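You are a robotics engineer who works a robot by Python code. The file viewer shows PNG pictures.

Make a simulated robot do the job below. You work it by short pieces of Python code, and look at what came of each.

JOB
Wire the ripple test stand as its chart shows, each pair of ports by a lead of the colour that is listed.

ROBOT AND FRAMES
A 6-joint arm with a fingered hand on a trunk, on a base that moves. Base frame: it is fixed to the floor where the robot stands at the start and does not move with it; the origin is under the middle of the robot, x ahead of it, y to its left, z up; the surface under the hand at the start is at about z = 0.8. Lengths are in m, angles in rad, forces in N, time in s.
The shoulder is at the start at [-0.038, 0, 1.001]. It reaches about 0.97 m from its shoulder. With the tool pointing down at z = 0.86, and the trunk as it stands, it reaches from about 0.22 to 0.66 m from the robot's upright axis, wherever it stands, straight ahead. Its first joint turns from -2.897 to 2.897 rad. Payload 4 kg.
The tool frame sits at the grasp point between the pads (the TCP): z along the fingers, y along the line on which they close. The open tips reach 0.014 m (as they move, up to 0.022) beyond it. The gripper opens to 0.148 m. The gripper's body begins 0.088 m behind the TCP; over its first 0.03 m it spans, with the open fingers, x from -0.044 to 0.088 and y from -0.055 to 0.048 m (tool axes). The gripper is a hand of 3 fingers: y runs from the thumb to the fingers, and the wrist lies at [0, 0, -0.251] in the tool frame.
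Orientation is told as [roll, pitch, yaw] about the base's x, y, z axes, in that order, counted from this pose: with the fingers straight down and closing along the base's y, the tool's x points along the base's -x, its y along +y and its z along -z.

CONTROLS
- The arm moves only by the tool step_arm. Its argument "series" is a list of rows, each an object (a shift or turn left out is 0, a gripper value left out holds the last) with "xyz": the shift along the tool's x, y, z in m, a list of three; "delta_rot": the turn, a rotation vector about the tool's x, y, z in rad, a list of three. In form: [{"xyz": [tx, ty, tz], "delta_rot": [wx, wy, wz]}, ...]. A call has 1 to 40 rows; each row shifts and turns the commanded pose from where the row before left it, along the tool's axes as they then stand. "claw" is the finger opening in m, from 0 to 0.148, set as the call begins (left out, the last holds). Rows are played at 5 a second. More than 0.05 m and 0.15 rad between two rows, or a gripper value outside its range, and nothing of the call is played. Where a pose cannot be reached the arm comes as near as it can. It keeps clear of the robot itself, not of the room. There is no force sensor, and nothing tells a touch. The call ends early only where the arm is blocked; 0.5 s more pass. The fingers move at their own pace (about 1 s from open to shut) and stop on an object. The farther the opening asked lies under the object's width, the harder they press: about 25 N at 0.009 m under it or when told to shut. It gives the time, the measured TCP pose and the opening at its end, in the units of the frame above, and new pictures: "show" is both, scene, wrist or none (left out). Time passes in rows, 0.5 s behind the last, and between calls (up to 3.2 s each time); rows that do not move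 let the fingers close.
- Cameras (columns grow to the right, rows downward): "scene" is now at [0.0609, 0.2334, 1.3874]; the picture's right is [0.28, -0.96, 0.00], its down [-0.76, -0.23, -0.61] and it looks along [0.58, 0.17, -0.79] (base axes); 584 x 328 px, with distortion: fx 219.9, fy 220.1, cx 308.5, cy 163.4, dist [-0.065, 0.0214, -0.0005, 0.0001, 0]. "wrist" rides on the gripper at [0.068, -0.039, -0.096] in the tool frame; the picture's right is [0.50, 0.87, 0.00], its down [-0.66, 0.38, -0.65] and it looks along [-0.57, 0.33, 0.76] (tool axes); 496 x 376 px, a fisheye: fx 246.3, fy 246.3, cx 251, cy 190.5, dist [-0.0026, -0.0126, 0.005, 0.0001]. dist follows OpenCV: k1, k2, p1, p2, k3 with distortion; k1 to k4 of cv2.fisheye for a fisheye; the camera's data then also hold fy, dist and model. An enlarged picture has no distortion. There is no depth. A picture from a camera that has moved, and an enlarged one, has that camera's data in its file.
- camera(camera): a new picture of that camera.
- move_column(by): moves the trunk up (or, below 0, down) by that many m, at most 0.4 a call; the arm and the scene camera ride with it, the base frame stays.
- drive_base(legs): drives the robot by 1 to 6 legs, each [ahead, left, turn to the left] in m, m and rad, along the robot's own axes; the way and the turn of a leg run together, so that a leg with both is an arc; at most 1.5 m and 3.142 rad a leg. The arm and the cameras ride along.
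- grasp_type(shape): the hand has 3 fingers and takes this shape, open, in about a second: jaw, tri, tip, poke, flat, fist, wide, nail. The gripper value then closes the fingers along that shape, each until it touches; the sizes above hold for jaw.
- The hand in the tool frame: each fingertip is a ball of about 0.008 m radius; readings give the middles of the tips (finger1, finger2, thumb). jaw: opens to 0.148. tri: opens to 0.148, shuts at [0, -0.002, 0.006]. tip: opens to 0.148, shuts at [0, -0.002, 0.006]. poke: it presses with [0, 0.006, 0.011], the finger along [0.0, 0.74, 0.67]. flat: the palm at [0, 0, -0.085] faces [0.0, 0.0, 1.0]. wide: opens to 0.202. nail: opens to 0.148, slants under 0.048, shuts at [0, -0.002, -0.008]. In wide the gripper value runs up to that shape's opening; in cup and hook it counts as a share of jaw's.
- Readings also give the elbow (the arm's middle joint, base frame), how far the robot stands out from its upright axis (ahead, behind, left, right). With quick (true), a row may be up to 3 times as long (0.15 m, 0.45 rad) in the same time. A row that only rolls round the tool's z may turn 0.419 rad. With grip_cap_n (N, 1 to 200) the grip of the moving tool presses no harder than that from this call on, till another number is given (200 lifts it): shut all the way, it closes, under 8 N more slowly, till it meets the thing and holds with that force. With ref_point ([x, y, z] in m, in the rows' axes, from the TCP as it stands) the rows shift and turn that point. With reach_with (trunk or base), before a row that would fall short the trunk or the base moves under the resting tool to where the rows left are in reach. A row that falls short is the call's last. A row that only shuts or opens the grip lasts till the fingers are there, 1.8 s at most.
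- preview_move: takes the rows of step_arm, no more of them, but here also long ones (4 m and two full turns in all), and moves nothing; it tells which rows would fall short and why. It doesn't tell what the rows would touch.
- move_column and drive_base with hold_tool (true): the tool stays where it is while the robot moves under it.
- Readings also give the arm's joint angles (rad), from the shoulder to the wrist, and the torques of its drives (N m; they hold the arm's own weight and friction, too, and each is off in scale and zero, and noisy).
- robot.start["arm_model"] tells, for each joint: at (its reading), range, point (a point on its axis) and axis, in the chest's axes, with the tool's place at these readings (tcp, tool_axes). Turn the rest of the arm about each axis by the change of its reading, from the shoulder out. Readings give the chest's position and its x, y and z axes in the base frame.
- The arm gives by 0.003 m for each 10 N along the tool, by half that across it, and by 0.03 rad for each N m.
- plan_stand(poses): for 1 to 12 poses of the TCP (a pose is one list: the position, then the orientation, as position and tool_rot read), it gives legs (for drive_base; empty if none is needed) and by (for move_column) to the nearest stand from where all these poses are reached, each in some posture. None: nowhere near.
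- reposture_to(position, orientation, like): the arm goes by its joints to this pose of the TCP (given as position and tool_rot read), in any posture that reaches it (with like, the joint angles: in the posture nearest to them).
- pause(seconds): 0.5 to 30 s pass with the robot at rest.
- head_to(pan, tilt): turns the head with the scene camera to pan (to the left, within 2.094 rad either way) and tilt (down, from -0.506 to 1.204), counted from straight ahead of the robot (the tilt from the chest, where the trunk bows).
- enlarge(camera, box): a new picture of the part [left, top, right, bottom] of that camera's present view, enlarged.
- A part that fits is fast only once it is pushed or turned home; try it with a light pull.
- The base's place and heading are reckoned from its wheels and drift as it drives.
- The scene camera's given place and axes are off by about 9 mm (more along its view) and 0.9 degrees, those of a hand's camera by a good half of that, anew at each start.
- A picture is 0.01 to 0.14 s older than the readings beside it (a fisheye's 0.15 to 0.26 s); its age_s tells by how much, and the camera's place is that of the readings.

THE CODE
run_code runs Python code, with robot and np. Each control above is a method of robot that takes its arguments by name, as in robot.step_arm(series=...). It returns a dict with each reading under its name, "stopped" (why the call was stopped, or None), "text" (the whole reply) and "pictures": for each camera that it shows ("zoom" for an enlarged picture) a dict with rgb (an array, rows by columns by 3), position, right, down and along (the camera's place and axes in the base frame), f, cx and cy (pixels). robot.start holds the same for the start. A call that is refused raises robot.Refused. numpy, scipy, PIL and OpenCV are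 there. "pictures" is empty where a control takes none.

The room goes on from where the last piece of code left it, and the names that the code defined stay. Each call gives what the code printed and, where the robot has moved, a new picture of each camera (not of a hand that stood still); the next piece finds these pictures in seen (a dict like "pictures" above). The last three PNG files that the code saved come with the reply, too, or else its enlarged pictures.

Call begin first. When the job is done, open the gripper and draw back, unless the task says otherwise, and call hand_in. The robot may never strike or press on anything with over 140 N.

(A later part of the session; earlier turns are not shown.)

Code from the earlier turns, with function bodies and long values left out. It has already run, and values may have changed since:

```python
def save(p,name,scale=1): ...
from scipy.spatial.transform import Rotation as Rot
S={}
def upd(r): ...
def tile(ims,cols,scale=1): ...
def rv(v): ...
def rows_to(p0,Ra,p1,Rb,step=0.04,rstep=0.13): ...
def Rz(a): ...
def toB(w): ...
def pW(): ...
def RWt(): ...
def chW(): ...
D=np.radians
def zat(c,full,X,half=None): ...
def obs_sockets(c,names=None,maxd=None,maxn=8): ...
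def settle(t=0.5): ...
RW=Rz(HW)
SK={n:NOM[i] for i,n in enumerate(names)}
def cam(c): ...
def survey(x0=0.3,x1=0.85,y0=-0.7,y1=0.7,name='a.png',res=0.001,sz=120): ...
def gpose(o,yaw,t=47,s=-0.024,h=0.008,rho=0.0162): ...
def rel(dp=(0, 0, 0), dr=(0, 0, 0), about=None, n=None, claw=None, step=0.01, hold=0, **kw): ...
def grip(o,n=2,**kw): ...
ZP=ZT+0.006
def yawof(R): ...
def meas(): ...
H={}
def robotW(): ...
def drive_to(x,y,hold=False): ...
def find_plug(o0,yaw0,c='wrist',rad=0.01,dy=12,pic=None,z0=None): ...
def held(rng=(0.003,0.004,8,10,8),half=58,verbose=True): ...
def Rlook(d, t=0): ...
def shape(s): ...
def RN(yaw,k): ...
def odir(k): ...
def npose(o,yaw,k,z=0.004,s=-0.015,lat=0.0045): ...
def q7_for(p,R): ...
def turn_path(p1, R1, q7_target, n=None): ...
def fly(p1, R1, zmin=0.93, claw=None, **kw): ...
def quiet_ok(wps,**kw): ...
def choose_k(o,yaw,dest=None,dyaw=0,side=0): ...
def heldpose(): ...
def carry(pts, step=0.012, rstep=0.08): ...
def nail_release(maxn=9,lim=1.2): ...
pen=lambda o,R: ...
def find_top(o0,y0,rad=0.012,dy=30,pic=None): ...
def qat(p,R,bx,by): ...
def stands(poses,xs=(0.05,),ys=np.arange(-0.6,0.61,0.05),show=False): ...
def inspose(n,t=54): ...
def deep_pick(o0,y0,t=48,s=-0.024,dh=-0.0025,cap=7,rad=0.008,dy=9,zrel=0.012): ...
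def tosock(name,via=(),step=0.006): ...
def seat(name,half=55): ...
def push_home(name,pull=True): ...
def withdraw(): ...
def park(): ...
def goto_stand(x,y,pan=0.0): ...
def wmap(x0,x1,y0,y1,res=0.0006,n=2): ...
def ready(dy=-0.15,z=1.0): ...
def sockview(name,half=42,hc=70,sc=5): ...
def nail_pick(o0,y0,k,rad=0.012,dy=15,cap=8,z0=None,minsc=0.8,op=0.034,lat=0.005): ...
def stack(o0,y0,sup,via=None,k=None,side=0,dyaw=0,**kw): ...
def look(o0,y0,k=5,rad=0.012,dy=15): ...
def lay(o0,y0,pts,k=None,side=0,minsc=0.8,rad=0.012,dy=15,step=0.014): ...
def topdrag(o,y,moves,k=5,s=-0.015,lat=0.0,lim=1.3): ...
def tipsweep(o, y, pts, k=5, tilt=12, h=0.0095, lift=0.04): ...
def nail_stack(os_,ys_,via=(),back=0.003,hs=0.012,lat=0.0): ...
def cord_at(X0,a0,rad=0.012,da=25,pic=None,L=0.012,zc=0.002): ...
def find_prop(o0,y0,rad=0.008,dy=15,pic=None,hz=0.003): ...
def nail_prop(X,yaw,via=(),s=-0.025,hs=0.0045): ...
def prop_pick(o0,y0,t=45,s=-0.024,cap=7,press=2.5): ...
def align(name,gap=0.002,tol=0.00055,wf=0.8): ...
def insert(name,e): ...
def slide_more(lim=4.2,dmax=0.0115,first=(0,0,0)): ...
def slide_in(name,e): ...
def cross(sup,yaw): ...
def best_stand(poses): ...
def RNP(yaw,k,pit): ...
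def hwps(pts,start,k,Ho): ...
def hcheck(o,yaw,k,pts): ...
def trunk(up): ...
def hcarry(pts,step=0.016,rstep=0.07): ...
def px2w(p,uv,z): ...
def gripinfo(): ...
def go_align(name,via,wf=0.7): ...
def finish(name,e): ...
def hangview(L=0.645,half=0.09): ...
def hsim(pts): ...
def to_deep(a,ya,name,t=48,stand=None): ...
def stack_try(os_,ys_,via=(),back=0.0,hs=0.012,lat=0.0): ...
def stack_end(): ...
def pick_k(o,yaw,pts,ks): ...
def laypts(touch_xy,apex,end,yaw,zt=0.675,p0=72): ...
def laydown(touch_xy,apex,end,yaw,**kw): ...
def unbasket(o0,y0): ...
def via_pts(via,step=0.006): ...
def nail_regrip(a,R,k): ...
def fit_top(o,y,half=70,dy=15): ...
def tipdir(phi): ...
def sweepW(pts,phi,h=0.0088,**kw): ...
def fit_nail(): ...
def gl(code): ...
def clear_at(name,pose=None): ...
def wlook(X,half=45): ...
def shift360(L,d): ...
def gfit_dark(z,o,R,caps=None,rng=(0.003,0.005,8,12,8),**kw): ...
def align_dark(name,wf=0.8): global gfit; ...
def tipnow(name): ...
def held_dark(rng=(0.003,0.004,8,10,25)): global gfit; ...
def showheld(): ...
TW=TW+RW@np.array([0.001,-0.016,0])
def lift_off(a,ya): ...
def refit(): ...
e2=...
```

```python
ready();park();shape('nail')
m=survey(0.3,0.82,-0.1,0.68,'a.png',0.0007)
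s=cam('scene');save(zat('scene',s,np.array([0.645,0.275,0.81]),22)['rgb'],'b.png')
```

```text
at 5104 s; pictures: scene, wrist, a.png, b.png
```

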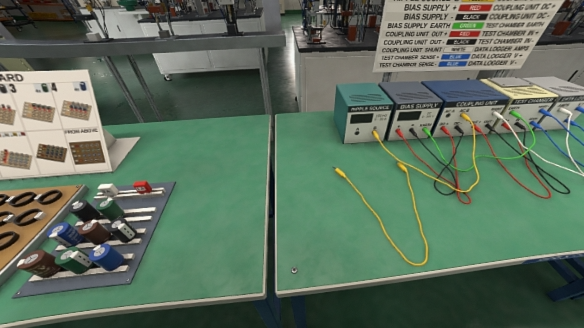

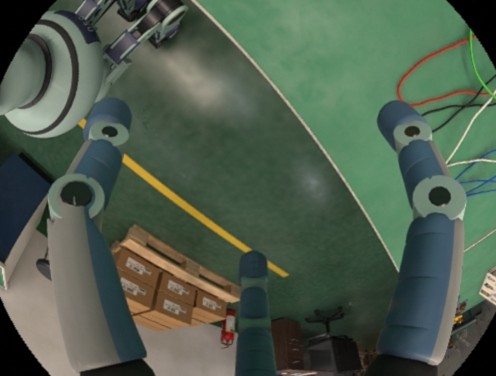

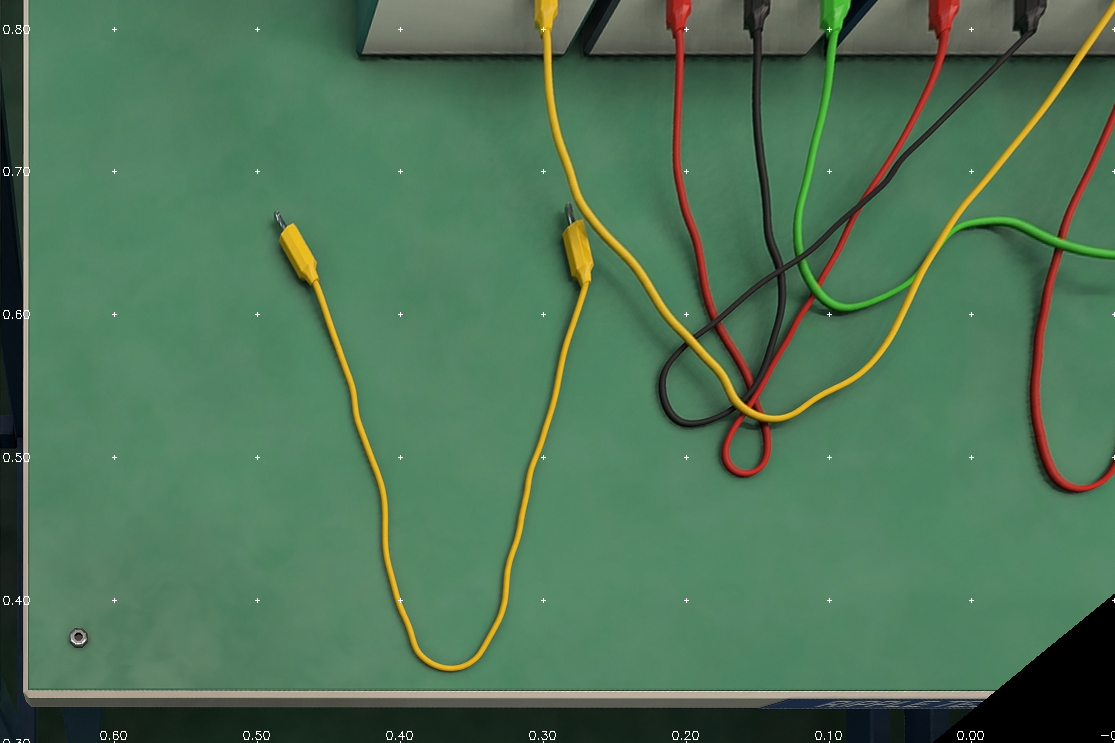

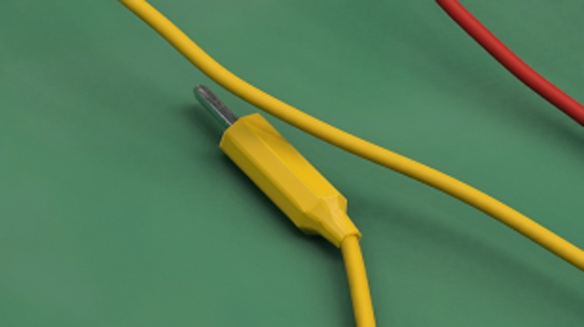

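```python
trunk(True);goto_stand(0.06,0.47,-0.1)
P1=[(0.658,0.482,0.03,27),(0.63,0.47,0.18,20,0),(0.55,0.44,0.32,5,10),(0.50,0.41,0.48,-5,45),(0.51,0.40,0.64,-8,68),(0.53,0.42,0.76,-5,75)]
k=pick_k([0.658,0.482],27,P1,(1,5,4));print(k)
o,y=nail_pick([0.658,0.482,ZP],27,k);S['yawu']=y;S['pit']=0
hcarry(P1[:3],step=0.012);hcarry(P1[3:],step=0.01);settle(3)
m=survey(0.3,0.82,0.0,0.68,'a.png',0.0009)
```

```text
chest [-0.0032  0.4204  1.0842]
robot [0.0622 0.4715 0.0035] [0.44, 0.3, 0.343, 0.26]
reloc ['A', 'ACA'] d mm [ 0.   0.2 -0. ] yaw -0.0004 rms 0.03 robot [0.0621 0.471  0.0038]
k 1 True q7 1.1 1.43 end 1.43 q6min 0.51
k 5 True q7 -0.99 -0.66 end -0.66 q6min 0.51
k 4 True q7 -2.02 -1.63 end -1.63 q6min 0.51
5
found [0.6569 0.4788 0.8065] 28.5 {'sc': np.float64(1.78), 'dz': np.float64(-0.7), 'pitch': np.float64(1.0)}
touch z -0.0004 o 0.0139 gap 0.0222 [0.0149 0.0126 0.0128]
at [0.55  0.439 0.317] o 0.0132 gap 0.0213
at [0.527 0.419 0.761] o 0.0132 gap 0.0215
at 5153 s; pictures: scene, wrist, a.png
```

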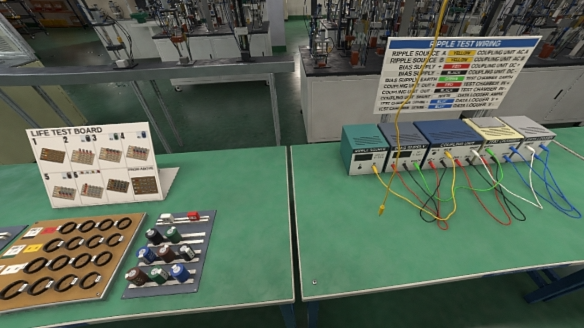

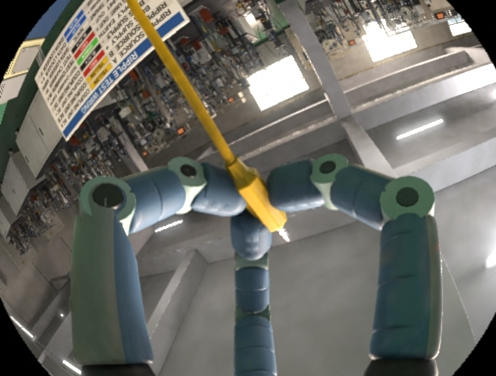

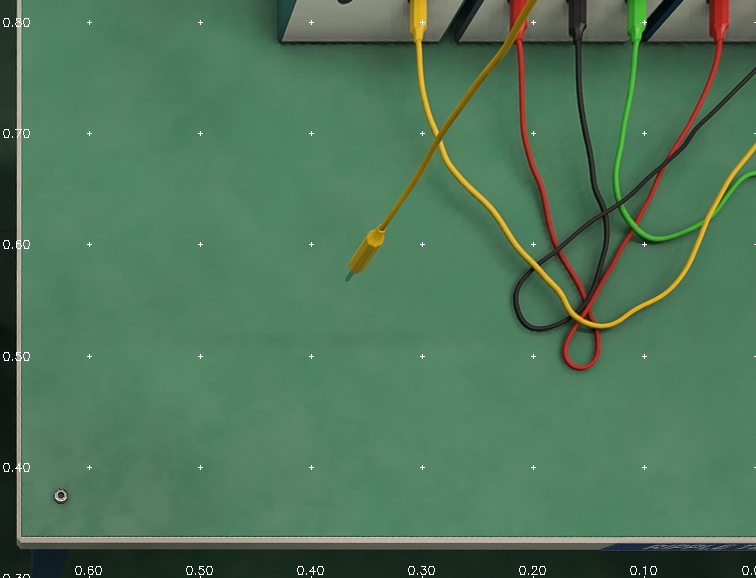

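```python
H0,A_,B_=laypts((0.70,0.49),(0.365,0.45),(0.665,0.44),2);assert hsim(H0+A_+B_)
hcarry(H0,step=0.007);settle(3);hcarry(A_,step=0.005);hcarry(B_[:-1]+[(0.655,0.44,0.04,2,0)],step=0.011)
a,R,im=fit_nail();save(im,'a.png',0.7)
m=survey(0.3,0.82,0.2,0.68,'b.png',0.0007)
```

```text
sim ok True res 0.0 margins [2.6653 0.7842 0.2021 2.6773 1.1044 2.1861] jump 0.07 qend [ 0.0564  0.7955  0.      1.2782  0.0118  0.9027 -0.6192]
q6 min 0.49 q7 -0.82 -0.52
at [0.699 0.489 0.7  ] o 0.0131 gap 0.0204
at [0.593 0.477 0.613] o 0.0126 gap 0.0204
at [0.652 0.439 0.039] o 0.0126 gap 0.0216
H [0.6518 0.4388 0.8458] 2.2 tips z 0.8476 tcp z 0.8379 fit [0.6507 0.4372 0.848 ] [-2.6  0.2  0.8] 1.38
at 5187 s; pictures: scene, wrist, a.png, b.png
```

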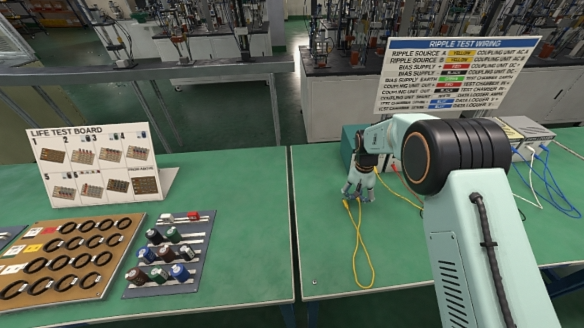

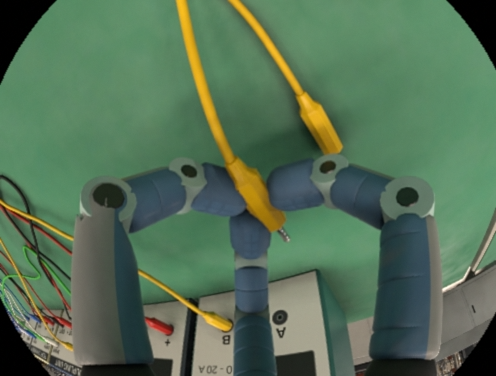

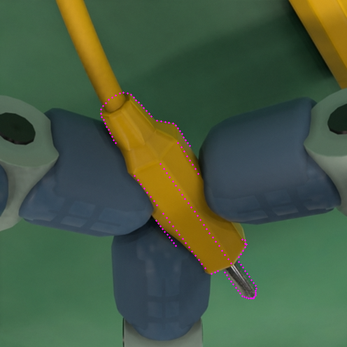

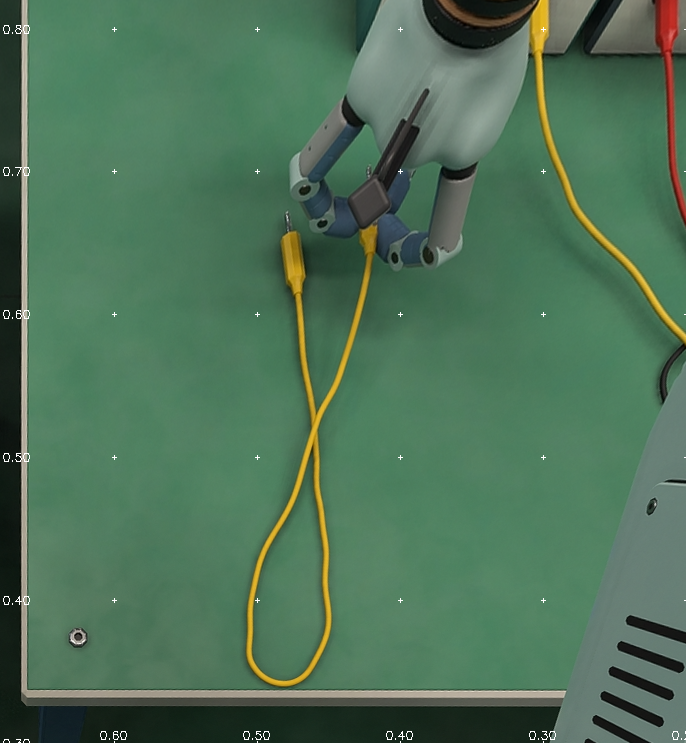

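```python
o,y,inf=find_plug([0.654,0.477],7,rad=0.008,dy=9);print(o,y,inf);SUP=(o,y);save(S['ov'],'c.png',0.6)
assert inf['sc']>1.2
pc,Rc=meas();H['o']=H['o']+Rc.T@np.array([-0.0005,-0.0013,0.0008]);S['pit']=0
c=SUP[0]-0.018*Rz(D(SUP[1]))[:,0];tg=c+0.018*Rz(D(-2))[:,0]
stack_try(tg,-1,via=[(0.655,0.49,0.07,2),(0.652,0.505,0.06,3),(tg[0]-0.004,tg[1]+0.004,0.032,0)])
a,R,im=fit_top(tg,-3);save(im,'b.png',0.7)
```

```text
[0.6535 0.4776 0.8065] 7.7398419948202175 {'sc': np.float64(2.04), 'dz': np.float64(0.1), 'pitch': np.float64(0.3)}
carried [0.6544 0.4747 0.83  ] o 0.0126 gap 0.0217
stack at [0.654  0.4749 0.8189] -0.9 target [0.6537 0.4746 0.8065]
top [0.6528 0.476  0.8199] [ 0.3  0.  -4.2] 1.63 centre vs support s,lat,h [-0.6  1.6 13.4]
at 5200 s; pictures: scene, wrist, c.png, a.png, b.png
```

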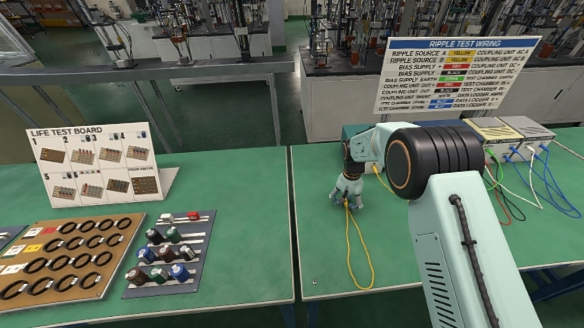

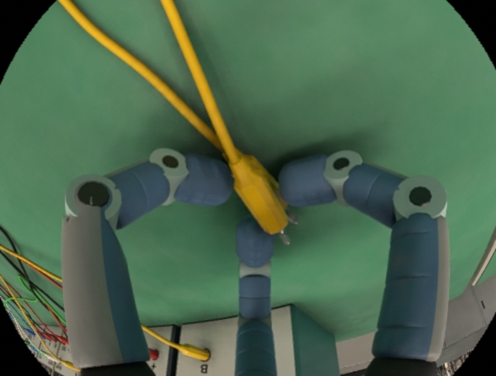

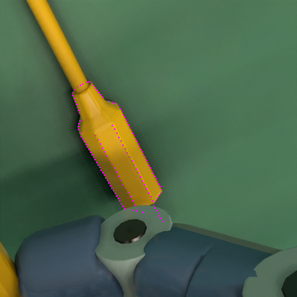

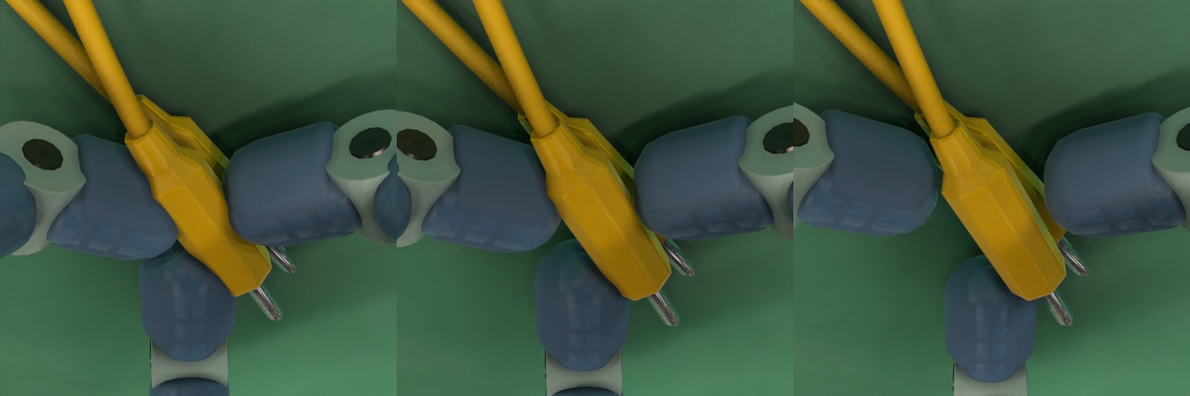

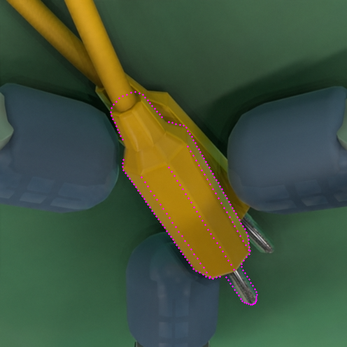

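```python
grip(0.03,3);settle(1);y_old=yawof(R);a,R,im=fit_top(a,y_old)
assert abs(yawof(R)-y_old)<5 and a[2]>0.8165
a,ya=lift_off(a,yawof(R))
to_deep(a,ya,'A',stand=(0.06,0.01));sc=deep_pick(a,ya,dh=-0.0035);print(gripinfo(),S['q'].round(2))
```

```text
top [0.6529 0.476  0.8199] [ 0.1 -0.1 -4.2] 1.56 centre vs support s,lat,h [-0.5  1.6 13.4]
top [0.6543 0.4743 0.8186] [-1.9  0.2 -4.2] sc 1.40
chest [0.0135 0.4693 0.886 ]
robot [ 0.0537  0.0044 -0.0082] [0.538, 0.312, 0.342, 0.26]
reloc ['ACA', 'A'] d mm [ -1.1 -10.   -0. ] yaw -0.0073 rms 0.19 robot [ 0.0564  0.009  -0.0009]
top [0.6532 0.4743 0.8181] [-3.   0.3 -4.3] sc 1.60
around z 0.8244 tiph [0.0302 0.0149 0.0144] rho [0.0134 0.0152 0.0166] tz [0.0053 0.005  0.0047] o 0.0193 tq [-20.27, -6.2] -0.13 tilt 47.9
closed z 0.8264 tiph [0.0315 0.0196 0.0172] rho [0.0113 0.013  0.0143] tz [0.0041 0.0034 0.0048] o 0.016 tq [-18.26, -5.46] -0.12 tilt 48.1
held [0.6519 0.4738 0.8278] [ 1.3  6.5 -3.2] sc 1.69 side s,y,h [-22.  -10.5  -0.8 -23.8  12.9  -1.6] top [-13.8   0.   13.6] o 0.0172
(np.float64(-0.001148334919816189), np.float64(-0.02289231200759506)) [-0.93  0.66  0.    1.17 -1.14  0.94  2.6 ]
at 5244 s; pictures: scene, wrist, b.png, a.png
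```

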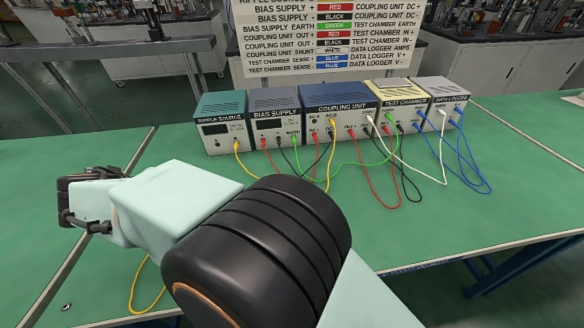

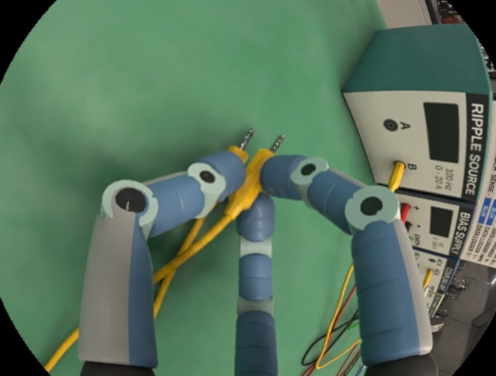

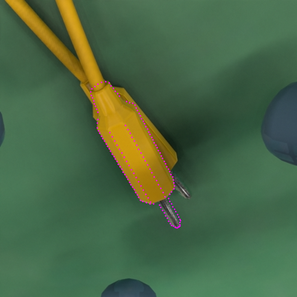

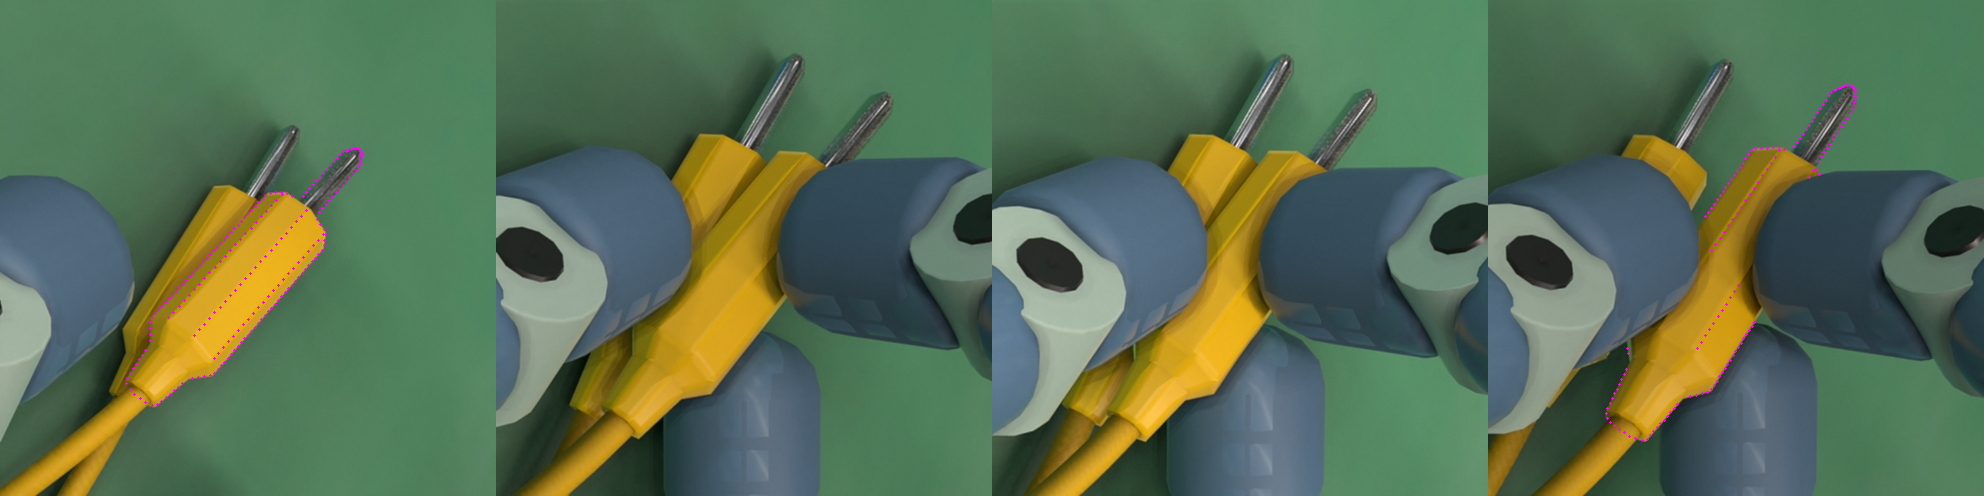

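```python
rel([0,0,0.02],step=0.004);settle(1);o,R,sc=held();clear_at('A')
e=go_align('A',via=[(0.67,0.45,0.87,-4),(0.725,0.388,0.858,0)],wf=0.7)
```

```text
held [0.6531 0.474  0.8485] [-4.5  3.9 -2.9] sc 1.63 side s,y,h [-24.7 -10.    0.  -24.6  15.    0.7] top [-12.8  -0.2  15. ] o 0.0172
[0.772 0.386 0.862] [0.756 0.386 0.914] table 0.051 panel 0.002 plug 0.045 B
[0.759 0.374 0.847] [0.715 0.348 0.863] table 0.035 panel 0.015 plug 0.016 B
[0.759 0.401 0.846] [0.716 0.427 0.863] table 0.034 panel 0.015 plug 0.058 B
cam [0.7156 0.4551 0.9377] tilt 51.797087572207175
grip h 0.1 s -24.7
held [0.6699 0.4519 0.8702] [-1.2  0.5 -4.5] sc 1.67 side s,y,h [-24.2 -10.6  -0.2 -24.4  14.3  -1.2] top [-12.7   0.2  14.3] o 0.0172
held [0.7233 0.3873 0.8572] [ 0.3 -0.4 -0.8] sc 1.51 side s,y,h [-24.1 -10.4  -0.4 -24.6  14.9  -0.6] top [-13.1   2.3  14. ] o 0.0178
held [0.7391 0.3852 0.846 ] [-6.8  1.2 -0.3] sc 1.49 side s,y,h [-23.6  -9.9  -1.1 -24.4  14.4   0.5] top [-15.1  -0.1  13.8] o 0.0161
e[-11.3   0.9   0.9] p[-6.8 -9.1] r147 df2.4 py[ 3. -1.] | e[-2.1  3.2  1.7] p[ 1.6 -0.3] r146 df2.3 py[3. 1.] | e[-2.   1.7  1.9] p[ 0.2 -0.1] r146 df2.4 py[2. 1.] 7
at 5263 s; pictures: scene, wrist, a.png
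```

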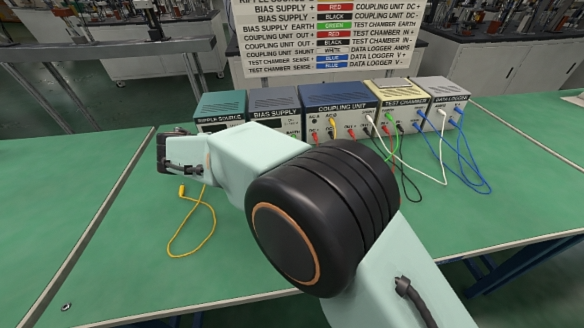

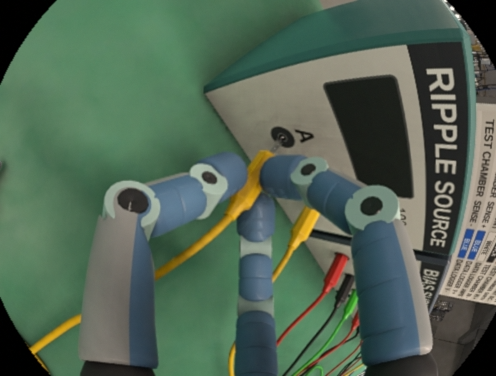

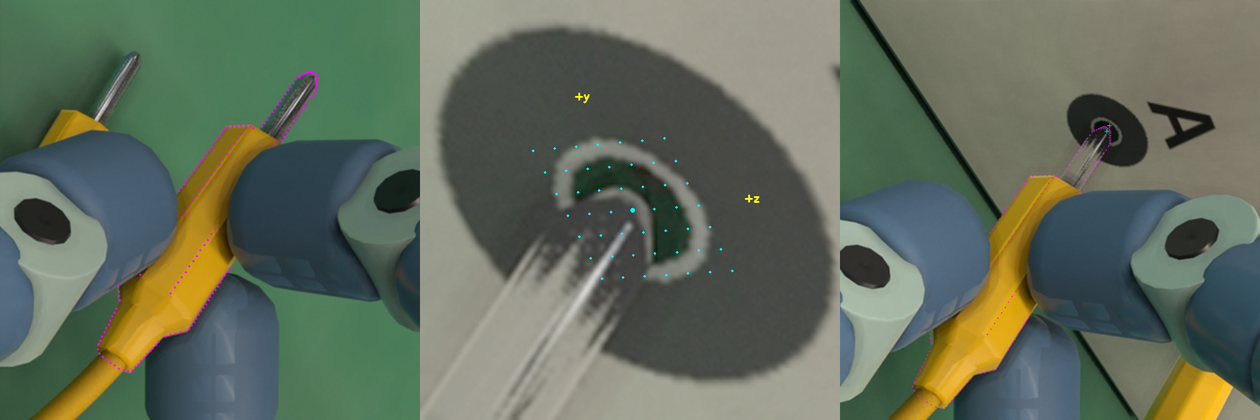

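```python
finish('A',e)
```

```text
1.0 [-0.6 -0.2 -0.1] | 2.0 [-0.9 -0.6  0.1] | 2.6 [-0.3 -0.3 -0. ] | 3.8 [ 1.9  0.3 -0.2] | 5.9 [ 0.8 -0.8 -0.2] | 7.2 [ 3.1  0.1 -0.9] | 10.1 [ 2.1 -0.3 -0.3] | 11.1 [ 1.5 -0.4  0. ] | 12.0 [ 3.6 -0.1 -0.2] | 0.0162
A gap mm 5.6 lat [-0.4 -0.4] rpy [-4.8 -3.5  2.3] sc 1.71 disc True
regrip [-3.4 -1.6 -3.9] 0.0067 [0.0135 0.0084 0.0122] [[-23.9, -0.0, 14.4], [-35.4, -6.0, -0.2], [-36.2, 11.8, 0.6]]
push [(2.8, 6.9), (3.8, 8.8), (6.3, 6.5), (7.8, 7.6), (8.1, 9.5), (8.0, 12.3)]
pull [(7.4, 5.1), (7.2, 3.3), (5.8, -1.3), (5.4, -2.7)]
A gap mm -0.1 lat [-0. -0.] rpy [-2.3 -0.5  0.3] sc 1.88 disc True
['A', 'ACB', 'AMP', 'B', 'BE', 'BM', 'BP', 'DCM', 'DCP', 'IM', 'IP', 'OM', 'OP', 'SH', 'SM', 'SP', 'TE', 'VM', 'VP']
at 5311 s; pictures: scene, wrist, a.png
```

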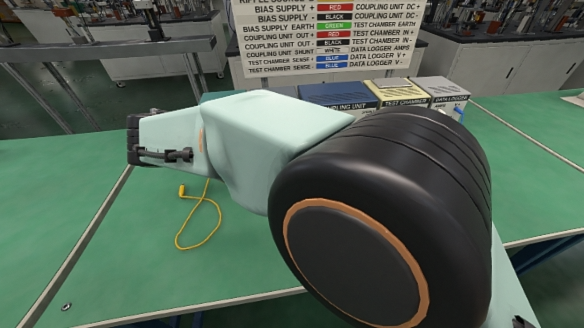

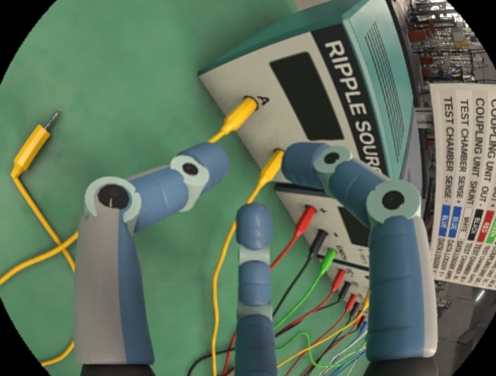

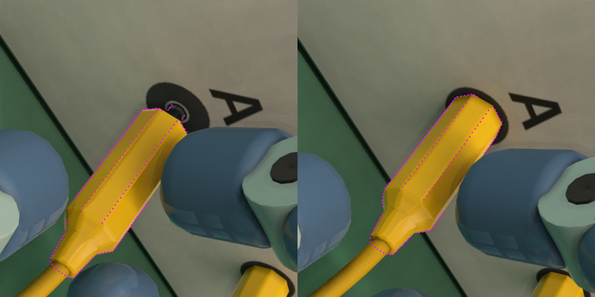

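```python
def reloc1(c='scene',n='ACA'):
    global TW
    o=obs_sockets(c,names=[n],maxn=1)
    if n not in o['obs']: print('reloc1 failed');return None
    d=o['R']@o['obs'][n]['d'];X=o['pos']+d*(SK[n][2]-o['pos'][2])/d[2];dx=X-SK[n];dx[2]=0
    TW=TW+RW@dx;print('reloc1',np.round(dx*1000,1),robotW());return dx
ready(dy=0.1);ready();reloc1();drive_to(0.06,0.40);upd(robot.head_to(pan=-0.1,tilt=0.72));settle();park();reloc1();shape('nail')
m=survey(0.3,0.82,-0.2,0.68,'a.png',0.0007)
```

```text
reloc1 [-0.4  0.1  0. ] [ 0.0568  0.0089 -0.0009]
robot [ 0.0607  0.4048 -0.0009] [0.431, 0.312, 0.348, 0.26]
reloc1 [-1.1  1.5  0. ] [ 0.0618  0.4034 -0.0009]
at 5327 s; pictures: scene, wrist, a.png
```

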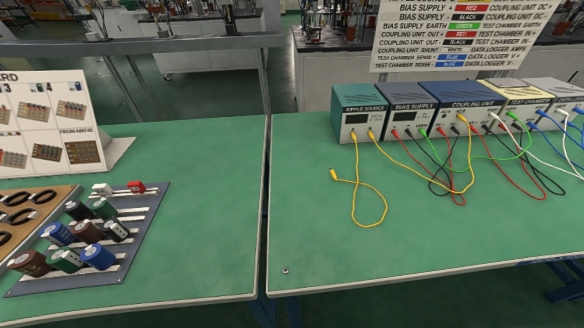

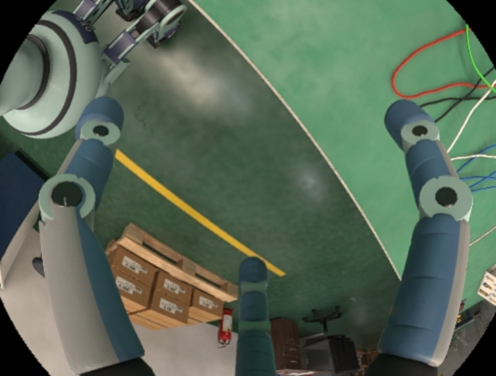

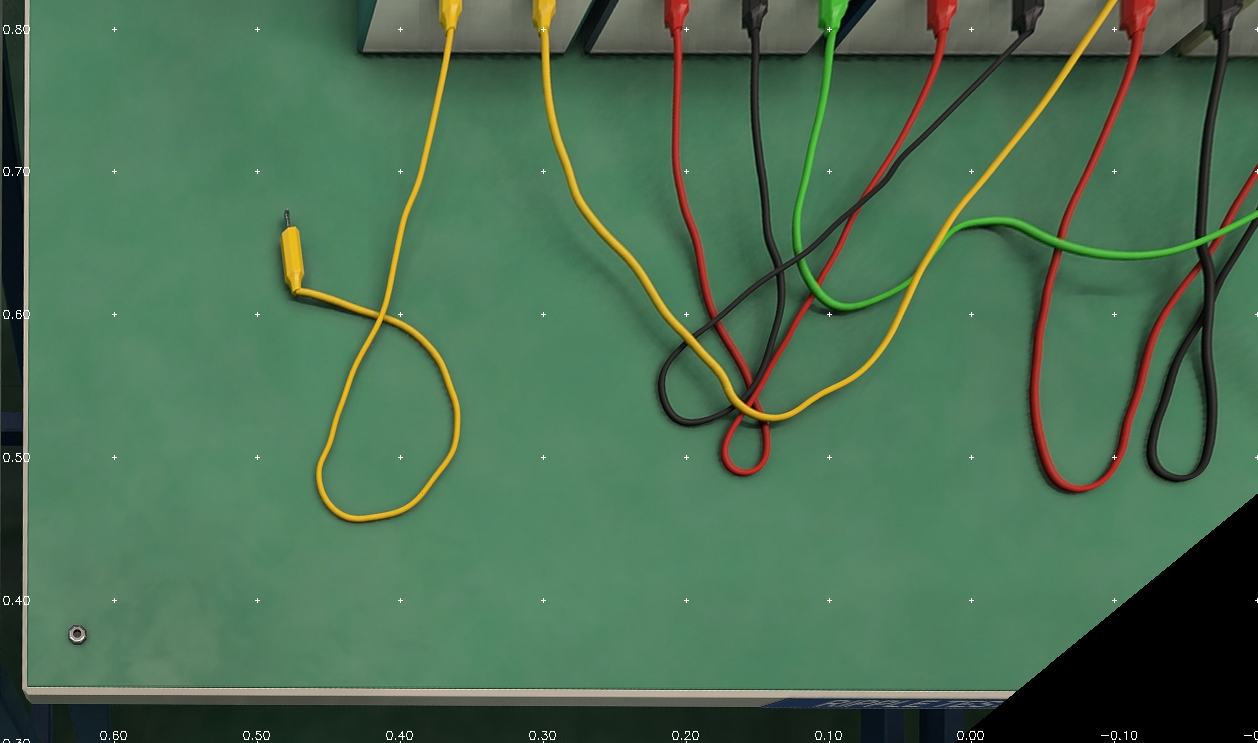

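```python
o,y=nail_pick([0.659,0.478,ZP],6,4);S['yawu']=y;S['pit']=0
P2=[(0.655,0.478,0.05,8,0),(0.6,0.51,0.18,20,0),(0.48,0.54,0.3,30,0),(0.40,0.53,0.38,25,10)]
assert hsim(P2);hcarry(P2,step=0.01);settle(1)
s=cam('scene');save(tile([zat('scene',s,np.array([0.58,0.44,0.9]),90)['rgb'],S['ovp']],2),'a.png',0.8)
```

```text
found [0.6542 0.4777 0.8065] 7.2 {'sc': np.float64(1.89), 'dz': np.float64(0.3), 'pitch': np.float64(0.3)}
touch z -0.0010 o 0.0158 gap 0.0227 [0.0149 0.0128 0.016 ]
sim ok True res 0.0 margins [2.2733 1.1858 1.0789 2.7019 0.201  1.2944] jump 0.05 qend [-0.5891 -0.2803  0.      1.2344 -0.1604  1.8061 -1.4962]
q6 min 1.21 q7 -1.71 -1.5
at [0.399 0.528 0.379] o 0.0158 gap 0.0236
at 5361 s; pictures: scene, wrist, a.png
```

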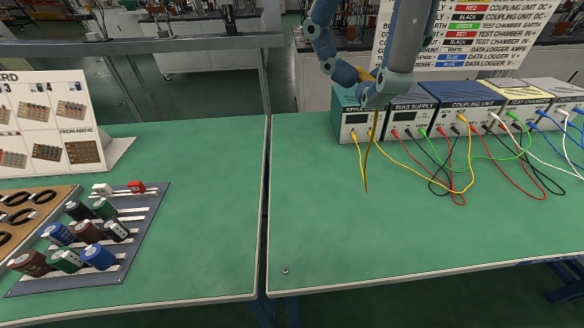

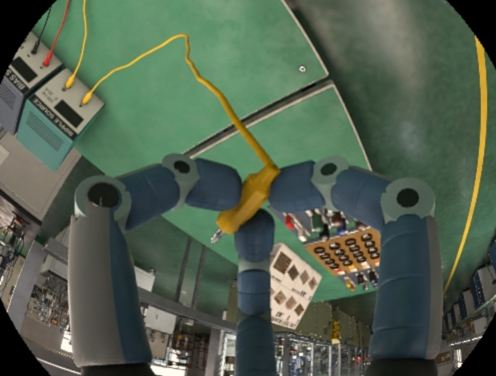

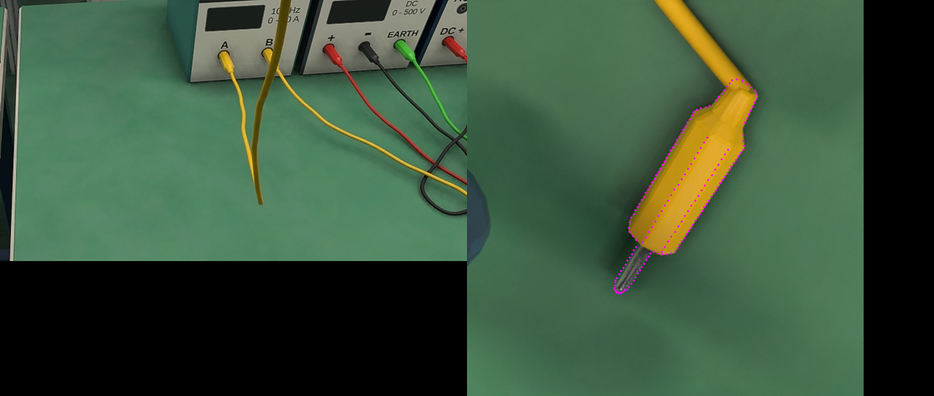

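```python
P2=[(0.38,0.54,0.33,20,8),(0.375,0.51,0.26,10,4),(0.385,0.43,0.2,0,0),(0.42,0.36,0.14,5,0),(0.49,0.345,0.08,20,0),(0.545,0.365,0.045,28,0)]
assert hsim(P2);hcarry(P2,step=0.008)
a,R,im=fit_nail();save(im,'a.png',0.6)
m=survey(0.3,0.82,0.15,0.66,'b.png',0.0007);save(wmap(0.38,0.72,0.26,0.58,res=0.0006,n=3),'c.png')
```

```text
sim ok True res 0.0 margins [2.1954 1.054  0.6487 2.6713 0.2021 0.8347] jump 0.08 qend [ 0.0973  0.0976  0.      1.705   0.0262  1.0971 -2.1672]
q6 min 1.1 q7 -2.17 -1.24
at [0.546 0.364 0.045] o 0.0158 gap 0.0244
H [0.5455 0.3641 0.8512] 27.6 tips z 0.8525 tcp z 0.8434 fit [0.5489 0.3653 0.8526] [-1.3 -1.9 25.9] 1.49
at 5375 s; pictures: scene, wrist, a.png, b.png, c.png
```

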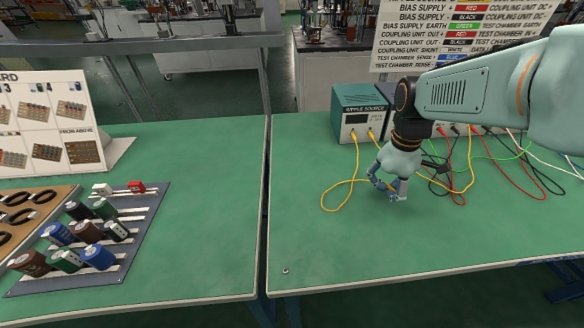

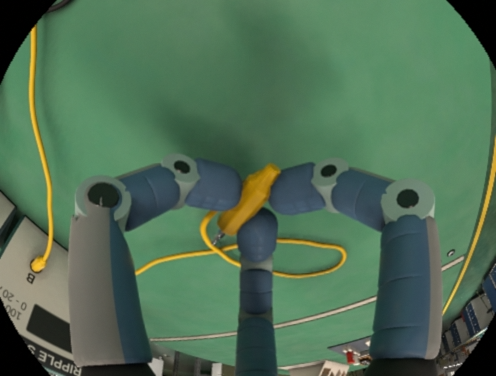

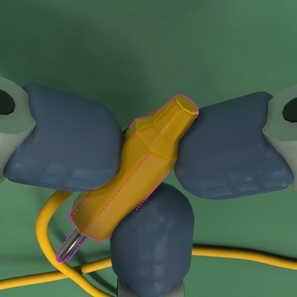

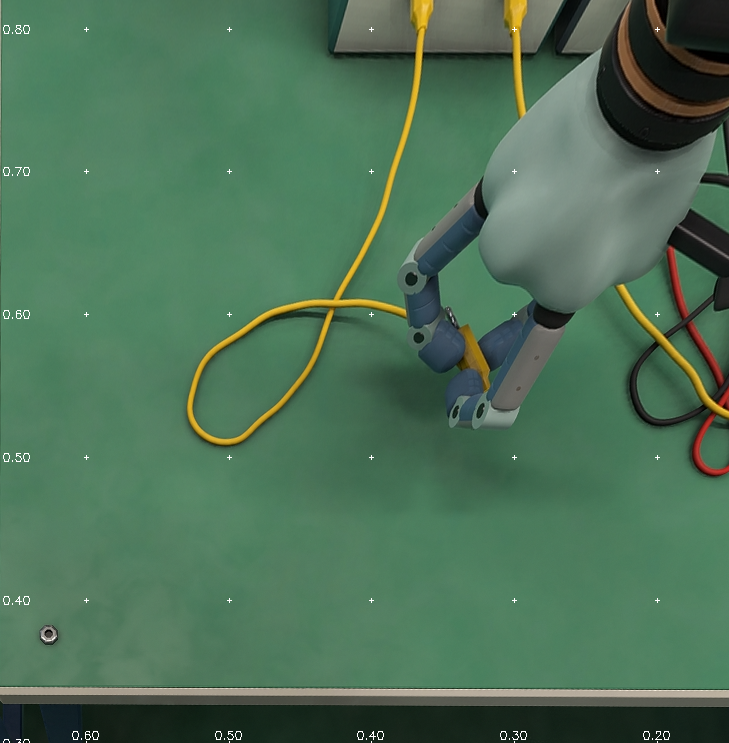

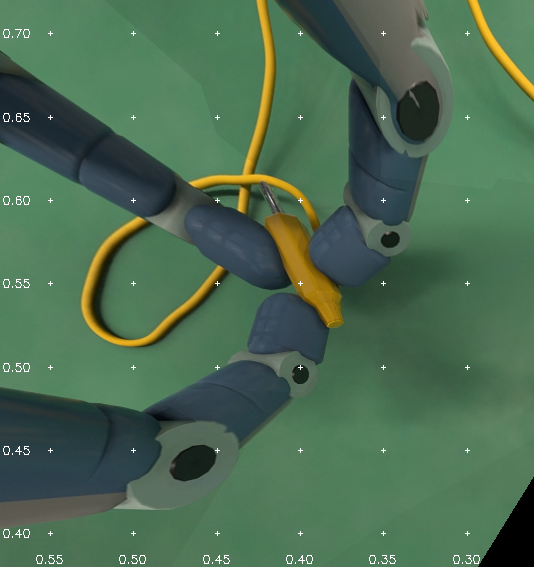

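```python
for yw in (-65,-50,-35):
    print('yaw',yw);c_=stands([gpose(np.array([0.60,0.41,ZP]),yw,45,h=0.008)],xs=(0.06,),ys=np.arange(0.0,0.61,0.1),show=True)
print('ACA');c_=stands([inspose('ACA',50)],xs=(0.06,),ys=np.array([-0.36,-0.3,-0.2,-0.1,0.07,0.2,0.3,0.4,0.48]),show=True)
```

```text
yaw -65
0.06 0.10 m -0.52 True [[0.81, -0.89, 1.7, 3.11]]
0.06 0.20 m -0.46 True [[1.27, -0.91, 1.48, -3.09]]
0.06 0.30 m -0.43 True [[1.55, -0.96, 1.31, -3.08]]
0.06 0.40 m -0.56 True [[1.74, -1.02, 1.14, -3.12]]
0.06 0.50 m -0.46 True [[1.85, -1.07, 0.97, 3.09]]
0.06 0.60 m -0.09 True [[1.88, -1.11, 0.78, 2.98]]
yaw -50
0.06 0.00 m 0.28 True [[0.47, -0.96, 1.71, 2.87]]
0.06 0.10 m -0.43 True [[1.17, -0.97, 1.44, 3.08]]
0.06 0.20 m -0.62 True [[1.52, -1.02, 1.27, 3.14]]
0.06 0.30 m -0.64 True [[1.76, -1.09, 1.11, 3.14]]
0.06 0.40 m -0.51 True [[1.93, -1.17, 0.93, 3.1]]
0.06 0.50 m -0.27 True [[2.02, -1.24, 0.73, 3.03]]
0.06 0.60 m 0.09 True [[2.03, -1.29, 0.53, 2.92]]
yaw -35
0.06 0.00 m 0.12 True [[1.01, -1.01, 1.39, 2.91]]
0.06 0.10 m -0.26 True [[1.44, -1.07, 1.21, 3.03]]
0.06 0.20 m -0.42 True [[1.74, -1.15, 1.05, 3.07]]
0.06 0.30 m -0.42 True [[1.95, -1.24, 0.89, 3.08]]
0.06 0.40 m -0.32 True [[2.08, -1.34, 0.7, 3.05]]
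0.06 0.50 m -0.15 True [[2.15, -1.45, 0.48, 2.99]]
0.06 0.60 m 0.01 True [[2.13, -1.57, 0.25, 2.95]]
ACA
0.06 -0.36 m 0.74 True [[0.67, -0.88, 0.92, 2.07]]
0.06 -0.30 m 1.38 True [[0.99, -0.93, 0.77, 2.15]]
0.06 -0.20 m 1.67 True [[1.3, -0.96, 0.58, 2.17]]
0.06 -0.10 m 1.17 True [[1.48, -0.89, 0.41, 2.06]]
0.06 0.07 m 0.60 True [[1.59, -0.01, 0.21, 1.05]]
0.06 0.20 m 0.97 True [[1.53, 0.8, 0.34, 0.15]]
0.06 0.30 m 1.46 True [[1.38, 0.95, 0.51, -0.05]]
0.06 0.40 m 1.67 True [[1.13, 0.95, 0.69, -0.08]]
0.06 0.48 m 1.01 True [[0.81, 0.9, 0.86, -0.01]]
at 5375 s; pictures: none, as the robot has not moved
```

```python
P2=[(0.52,0.35,0.15,20,0),(0.43,0.27,0.3,5,0),(0.385,0.21,0.375,-5,8)]
P3=[(0.355,0.19,0.30,-5,4),(0.35,0.2,0.23,-5,0),(0.375,0.28,0.19,0,0),(0.45,0.35,0.15,5,0),(0.55,0.38,0.1,5,0),(0.63,0.375,0.05,0,0)]
assert hsim(P2+P3);hcarry(P2,step=0.009);settle(1)
s=cam('scene');A=zat('scene',s,np.array([0.55,0.3,0.9]),90)['rgb']
hcarry(P3[:3],step=0.007);s=cam('scene');B=zat('scene',s,np.array([0.52,0.3,0.85]),90)['rgb']
hcarry(P3[3:],step=0.008);save(tile([A,B],2),'a.png',0.8)
m=survey(0.3,0.82,0.1,0.6,'b.png',0.0007);save(wmap(0.38,0.72,0.15,0.5,res=0.0006,n=3),'c.png')
```

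```text
sim ok True res 0.0 margins [1.9442 1.1113 0.7102 2.5652 0.1313 0.6578] jump 0.07 qend [ 0.0449  0.3142  0.      1.3444  0.0114  1.2401 -1.6194]
q6 min 1.1 q7 -2.34 -1.62
at [0.385 0.208 0.376] o 0.0135 gap 0.0224
at [0.364 0.195 0.324] o 0.0134 gap 0.0226
at [0.489 0.181 0.265] o 0.0133 gap 0.0224
at 5395 s; pictures: scene, wrist, a.png, b.png, c.png
```

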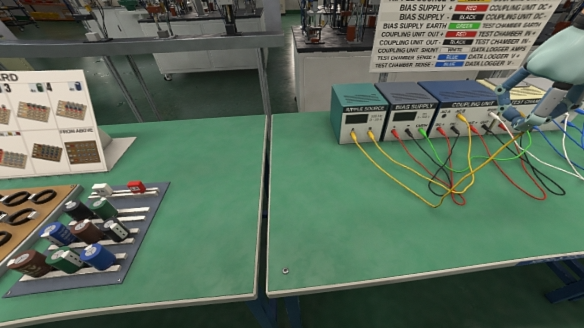

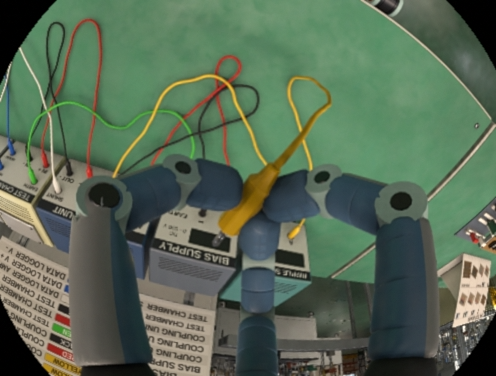

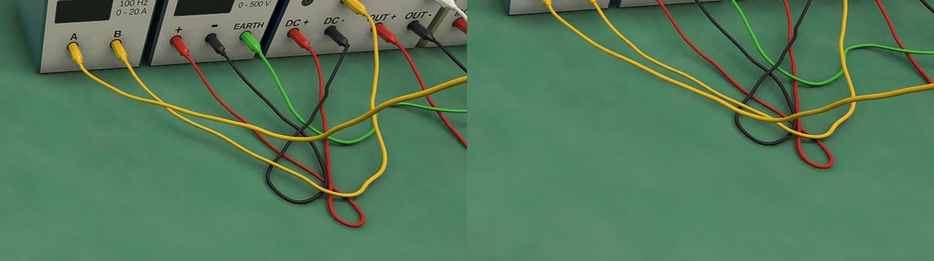

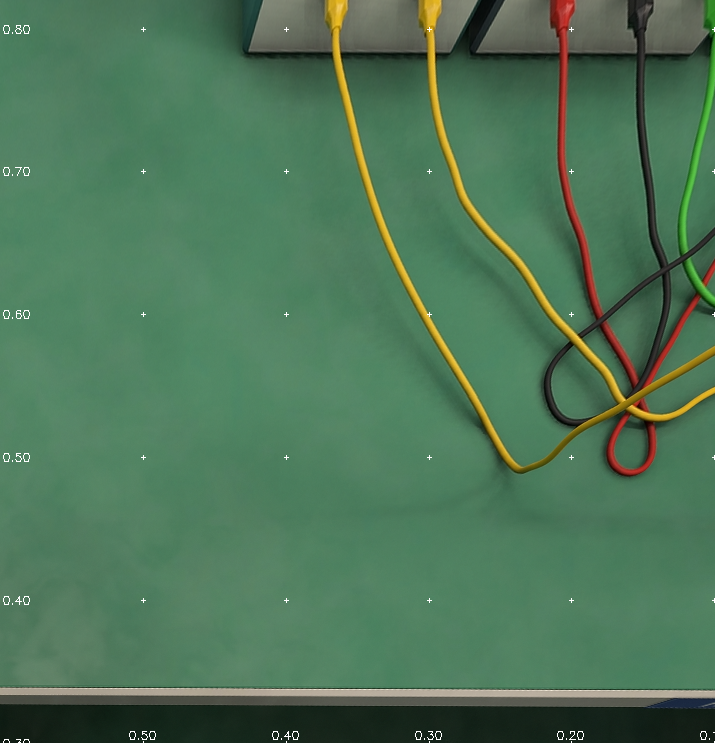

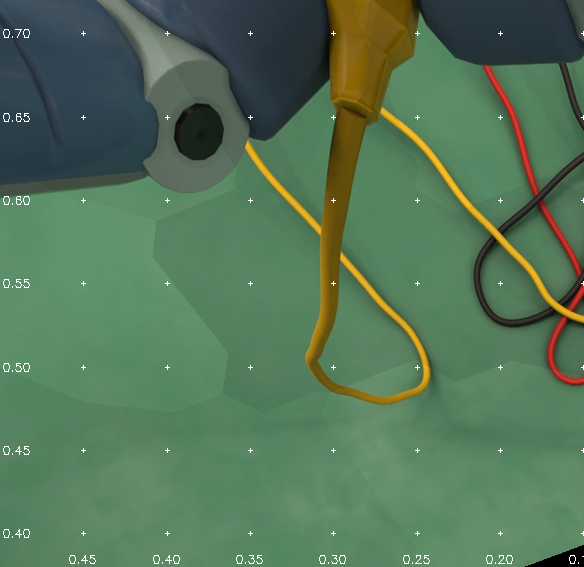

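```python
print(S['r']['text'][:1500]); print(S['q'].round(2),heldpose(),pW(),RWt().round(2),chW())
```

```text
clock: 5394.6
position: [0.4213, 0.3143, 1.0621]
tool_rot: [0.006, -0.092, 0.021]
opening: 0.0133
shape: nail
fingertips: [[0.0074, 0.007, -0.0117], [-0.0081, 0.0067, -0.0116], [-0.0004, -0.0156, -0.0082]]
joint angles: [0.621, 0.017, 0.0, 1.229, 0.183, 1.613, -1.986]
joint torques: [1.03, -12.4, -0.01, -6.57, -0.08, -0.25, -0.02]
elbow: [0.0871, 0.438, 1.2311]
trunk travel left (down, up): [-0.034, 0.283]
robot x, y, heading: [-0.0259, 0.4441, 0.193]
stands out: [0.476, 0.312, 0.343, 0.282]
chest position: [-0.0711, 0.4347, 0.8853]
chest axes: [[0.9527, 0.1858, -0.2406], [-0.1914, 0.9815, 0.0], [0.2361, 0.0461, 0.9706]]
head pan, tilt: [-0.101, 0.721]
[ 0.62  0.02  0.    1.23  0.18  1.61 -1.99] (array([0.4895, 0.1814, 1.0713]), np.float64(-10.124059047471148)) [0.4756 0.1898 1.062 ] [[-0.98  0.17  0.09]
 [ 0.17  0.99 -0.01]
 [-0.09  0.01 -1.  ]] (array([0.0156, 0.4029, 0.8852]), array([[ 0.9706,  0.0013,  0.2406],
       [-0.0013,  1.    , -0.0003],
       [-0.2406, -0.    ,  0.9706]]))
at 5395 s; pictures: none, as the robot has not moved
```

```python
def path(wps,claw=None,show='none',step=0.04,rstep=0.13,**kw):
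    rows=[];p,R=S['p'],S['R'];pe,Re=p.copy(),R.copy()
    for (pw,Rw) in wps:
        p1,R1=toB(pw),RW@Rw; rows+=rows_to(p,R,p1,R1,step,rstep); p,R=p1,R1
    while rows:
        a=dict(series=rows[:40],show=show if len(rows)<=40 else 'none',**kw)
        if claw is not None: a['claw']=claw
        for r_ in rows[:40]: pe=pe+Re@np.array(r_.get('xyz',[0,0,0]));Re=Re@rv(np.array(r_.get('delta_rot',[0,0,0]),float))
        r=upd(robot.step_arm(**a)); rows=rows[40:]
        if r['stopped']: break
        if np.linalg.norm(S['p']-pe)>0.012: print(r['text'][:400]);raise RuntimeError('fell short by %.3f'%np.linalg.norm(S['p']-pe))
    S['err']=(np.linalg.norm(S['p']-p),np.linalg.norm(Rot.from_matrix(R@S['R'].T).as_rotvec()))
    return r
def prev(pts):
    wps=hwps(pts,(pW()+RWt()@H['o'],S['yawu'],S.get('pit',0)),H['k'],H['o']);rows=[];p,R=S['p'],S['R']
    for (pw,Rw) in wps:
        p1,R1=toB(pw),RW@Rw; rows+=rows_to(p,R,p1,R1,0.04,0.13); p,R=p1,R1
    r=robot.preview_move(series=rows[:40]);print(len(rows),r['text'][:700])
S['yawu']=-10;S['pit']=0
prev([(0.364,0.195,0.324,-5,4),(0.35,0.2,0.23,-5,0)])
prev([(0.42,0.2,0.25,-5,0),(0.39,0.22,0.21,-5,0),(0.40,0.29,0.18,0,0),(0.46,0.35,0.14,5,0),(0.55,0.38,0.1,5,0),(0.63,0.375,0.05,0,0)])
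```

```text
7 would fall short: row 5, 6, 7 (row 5: the arm would meet the robot's body; short by 0.013 m and 0.017 rad; the last pose is in reach with the trunk moved by 0.05 m; with reach_with the robot looks for a place from which the rows are in reach)
fingertips at the last pose, as now bent (base frame): [[0.272, 0.309, 1.041], [0.288, 0.31, 1.041], [0.282, 0.287, 1.038]]
15 every row is in reach
fingertips at the last pose, as now bent (base frame): [[0.512, 0.532, 0.861], [0.528, 0.535, 0.861], [0.524, 0.511, 0.858]]
at 5395 s; pictures: scene, wrist
```

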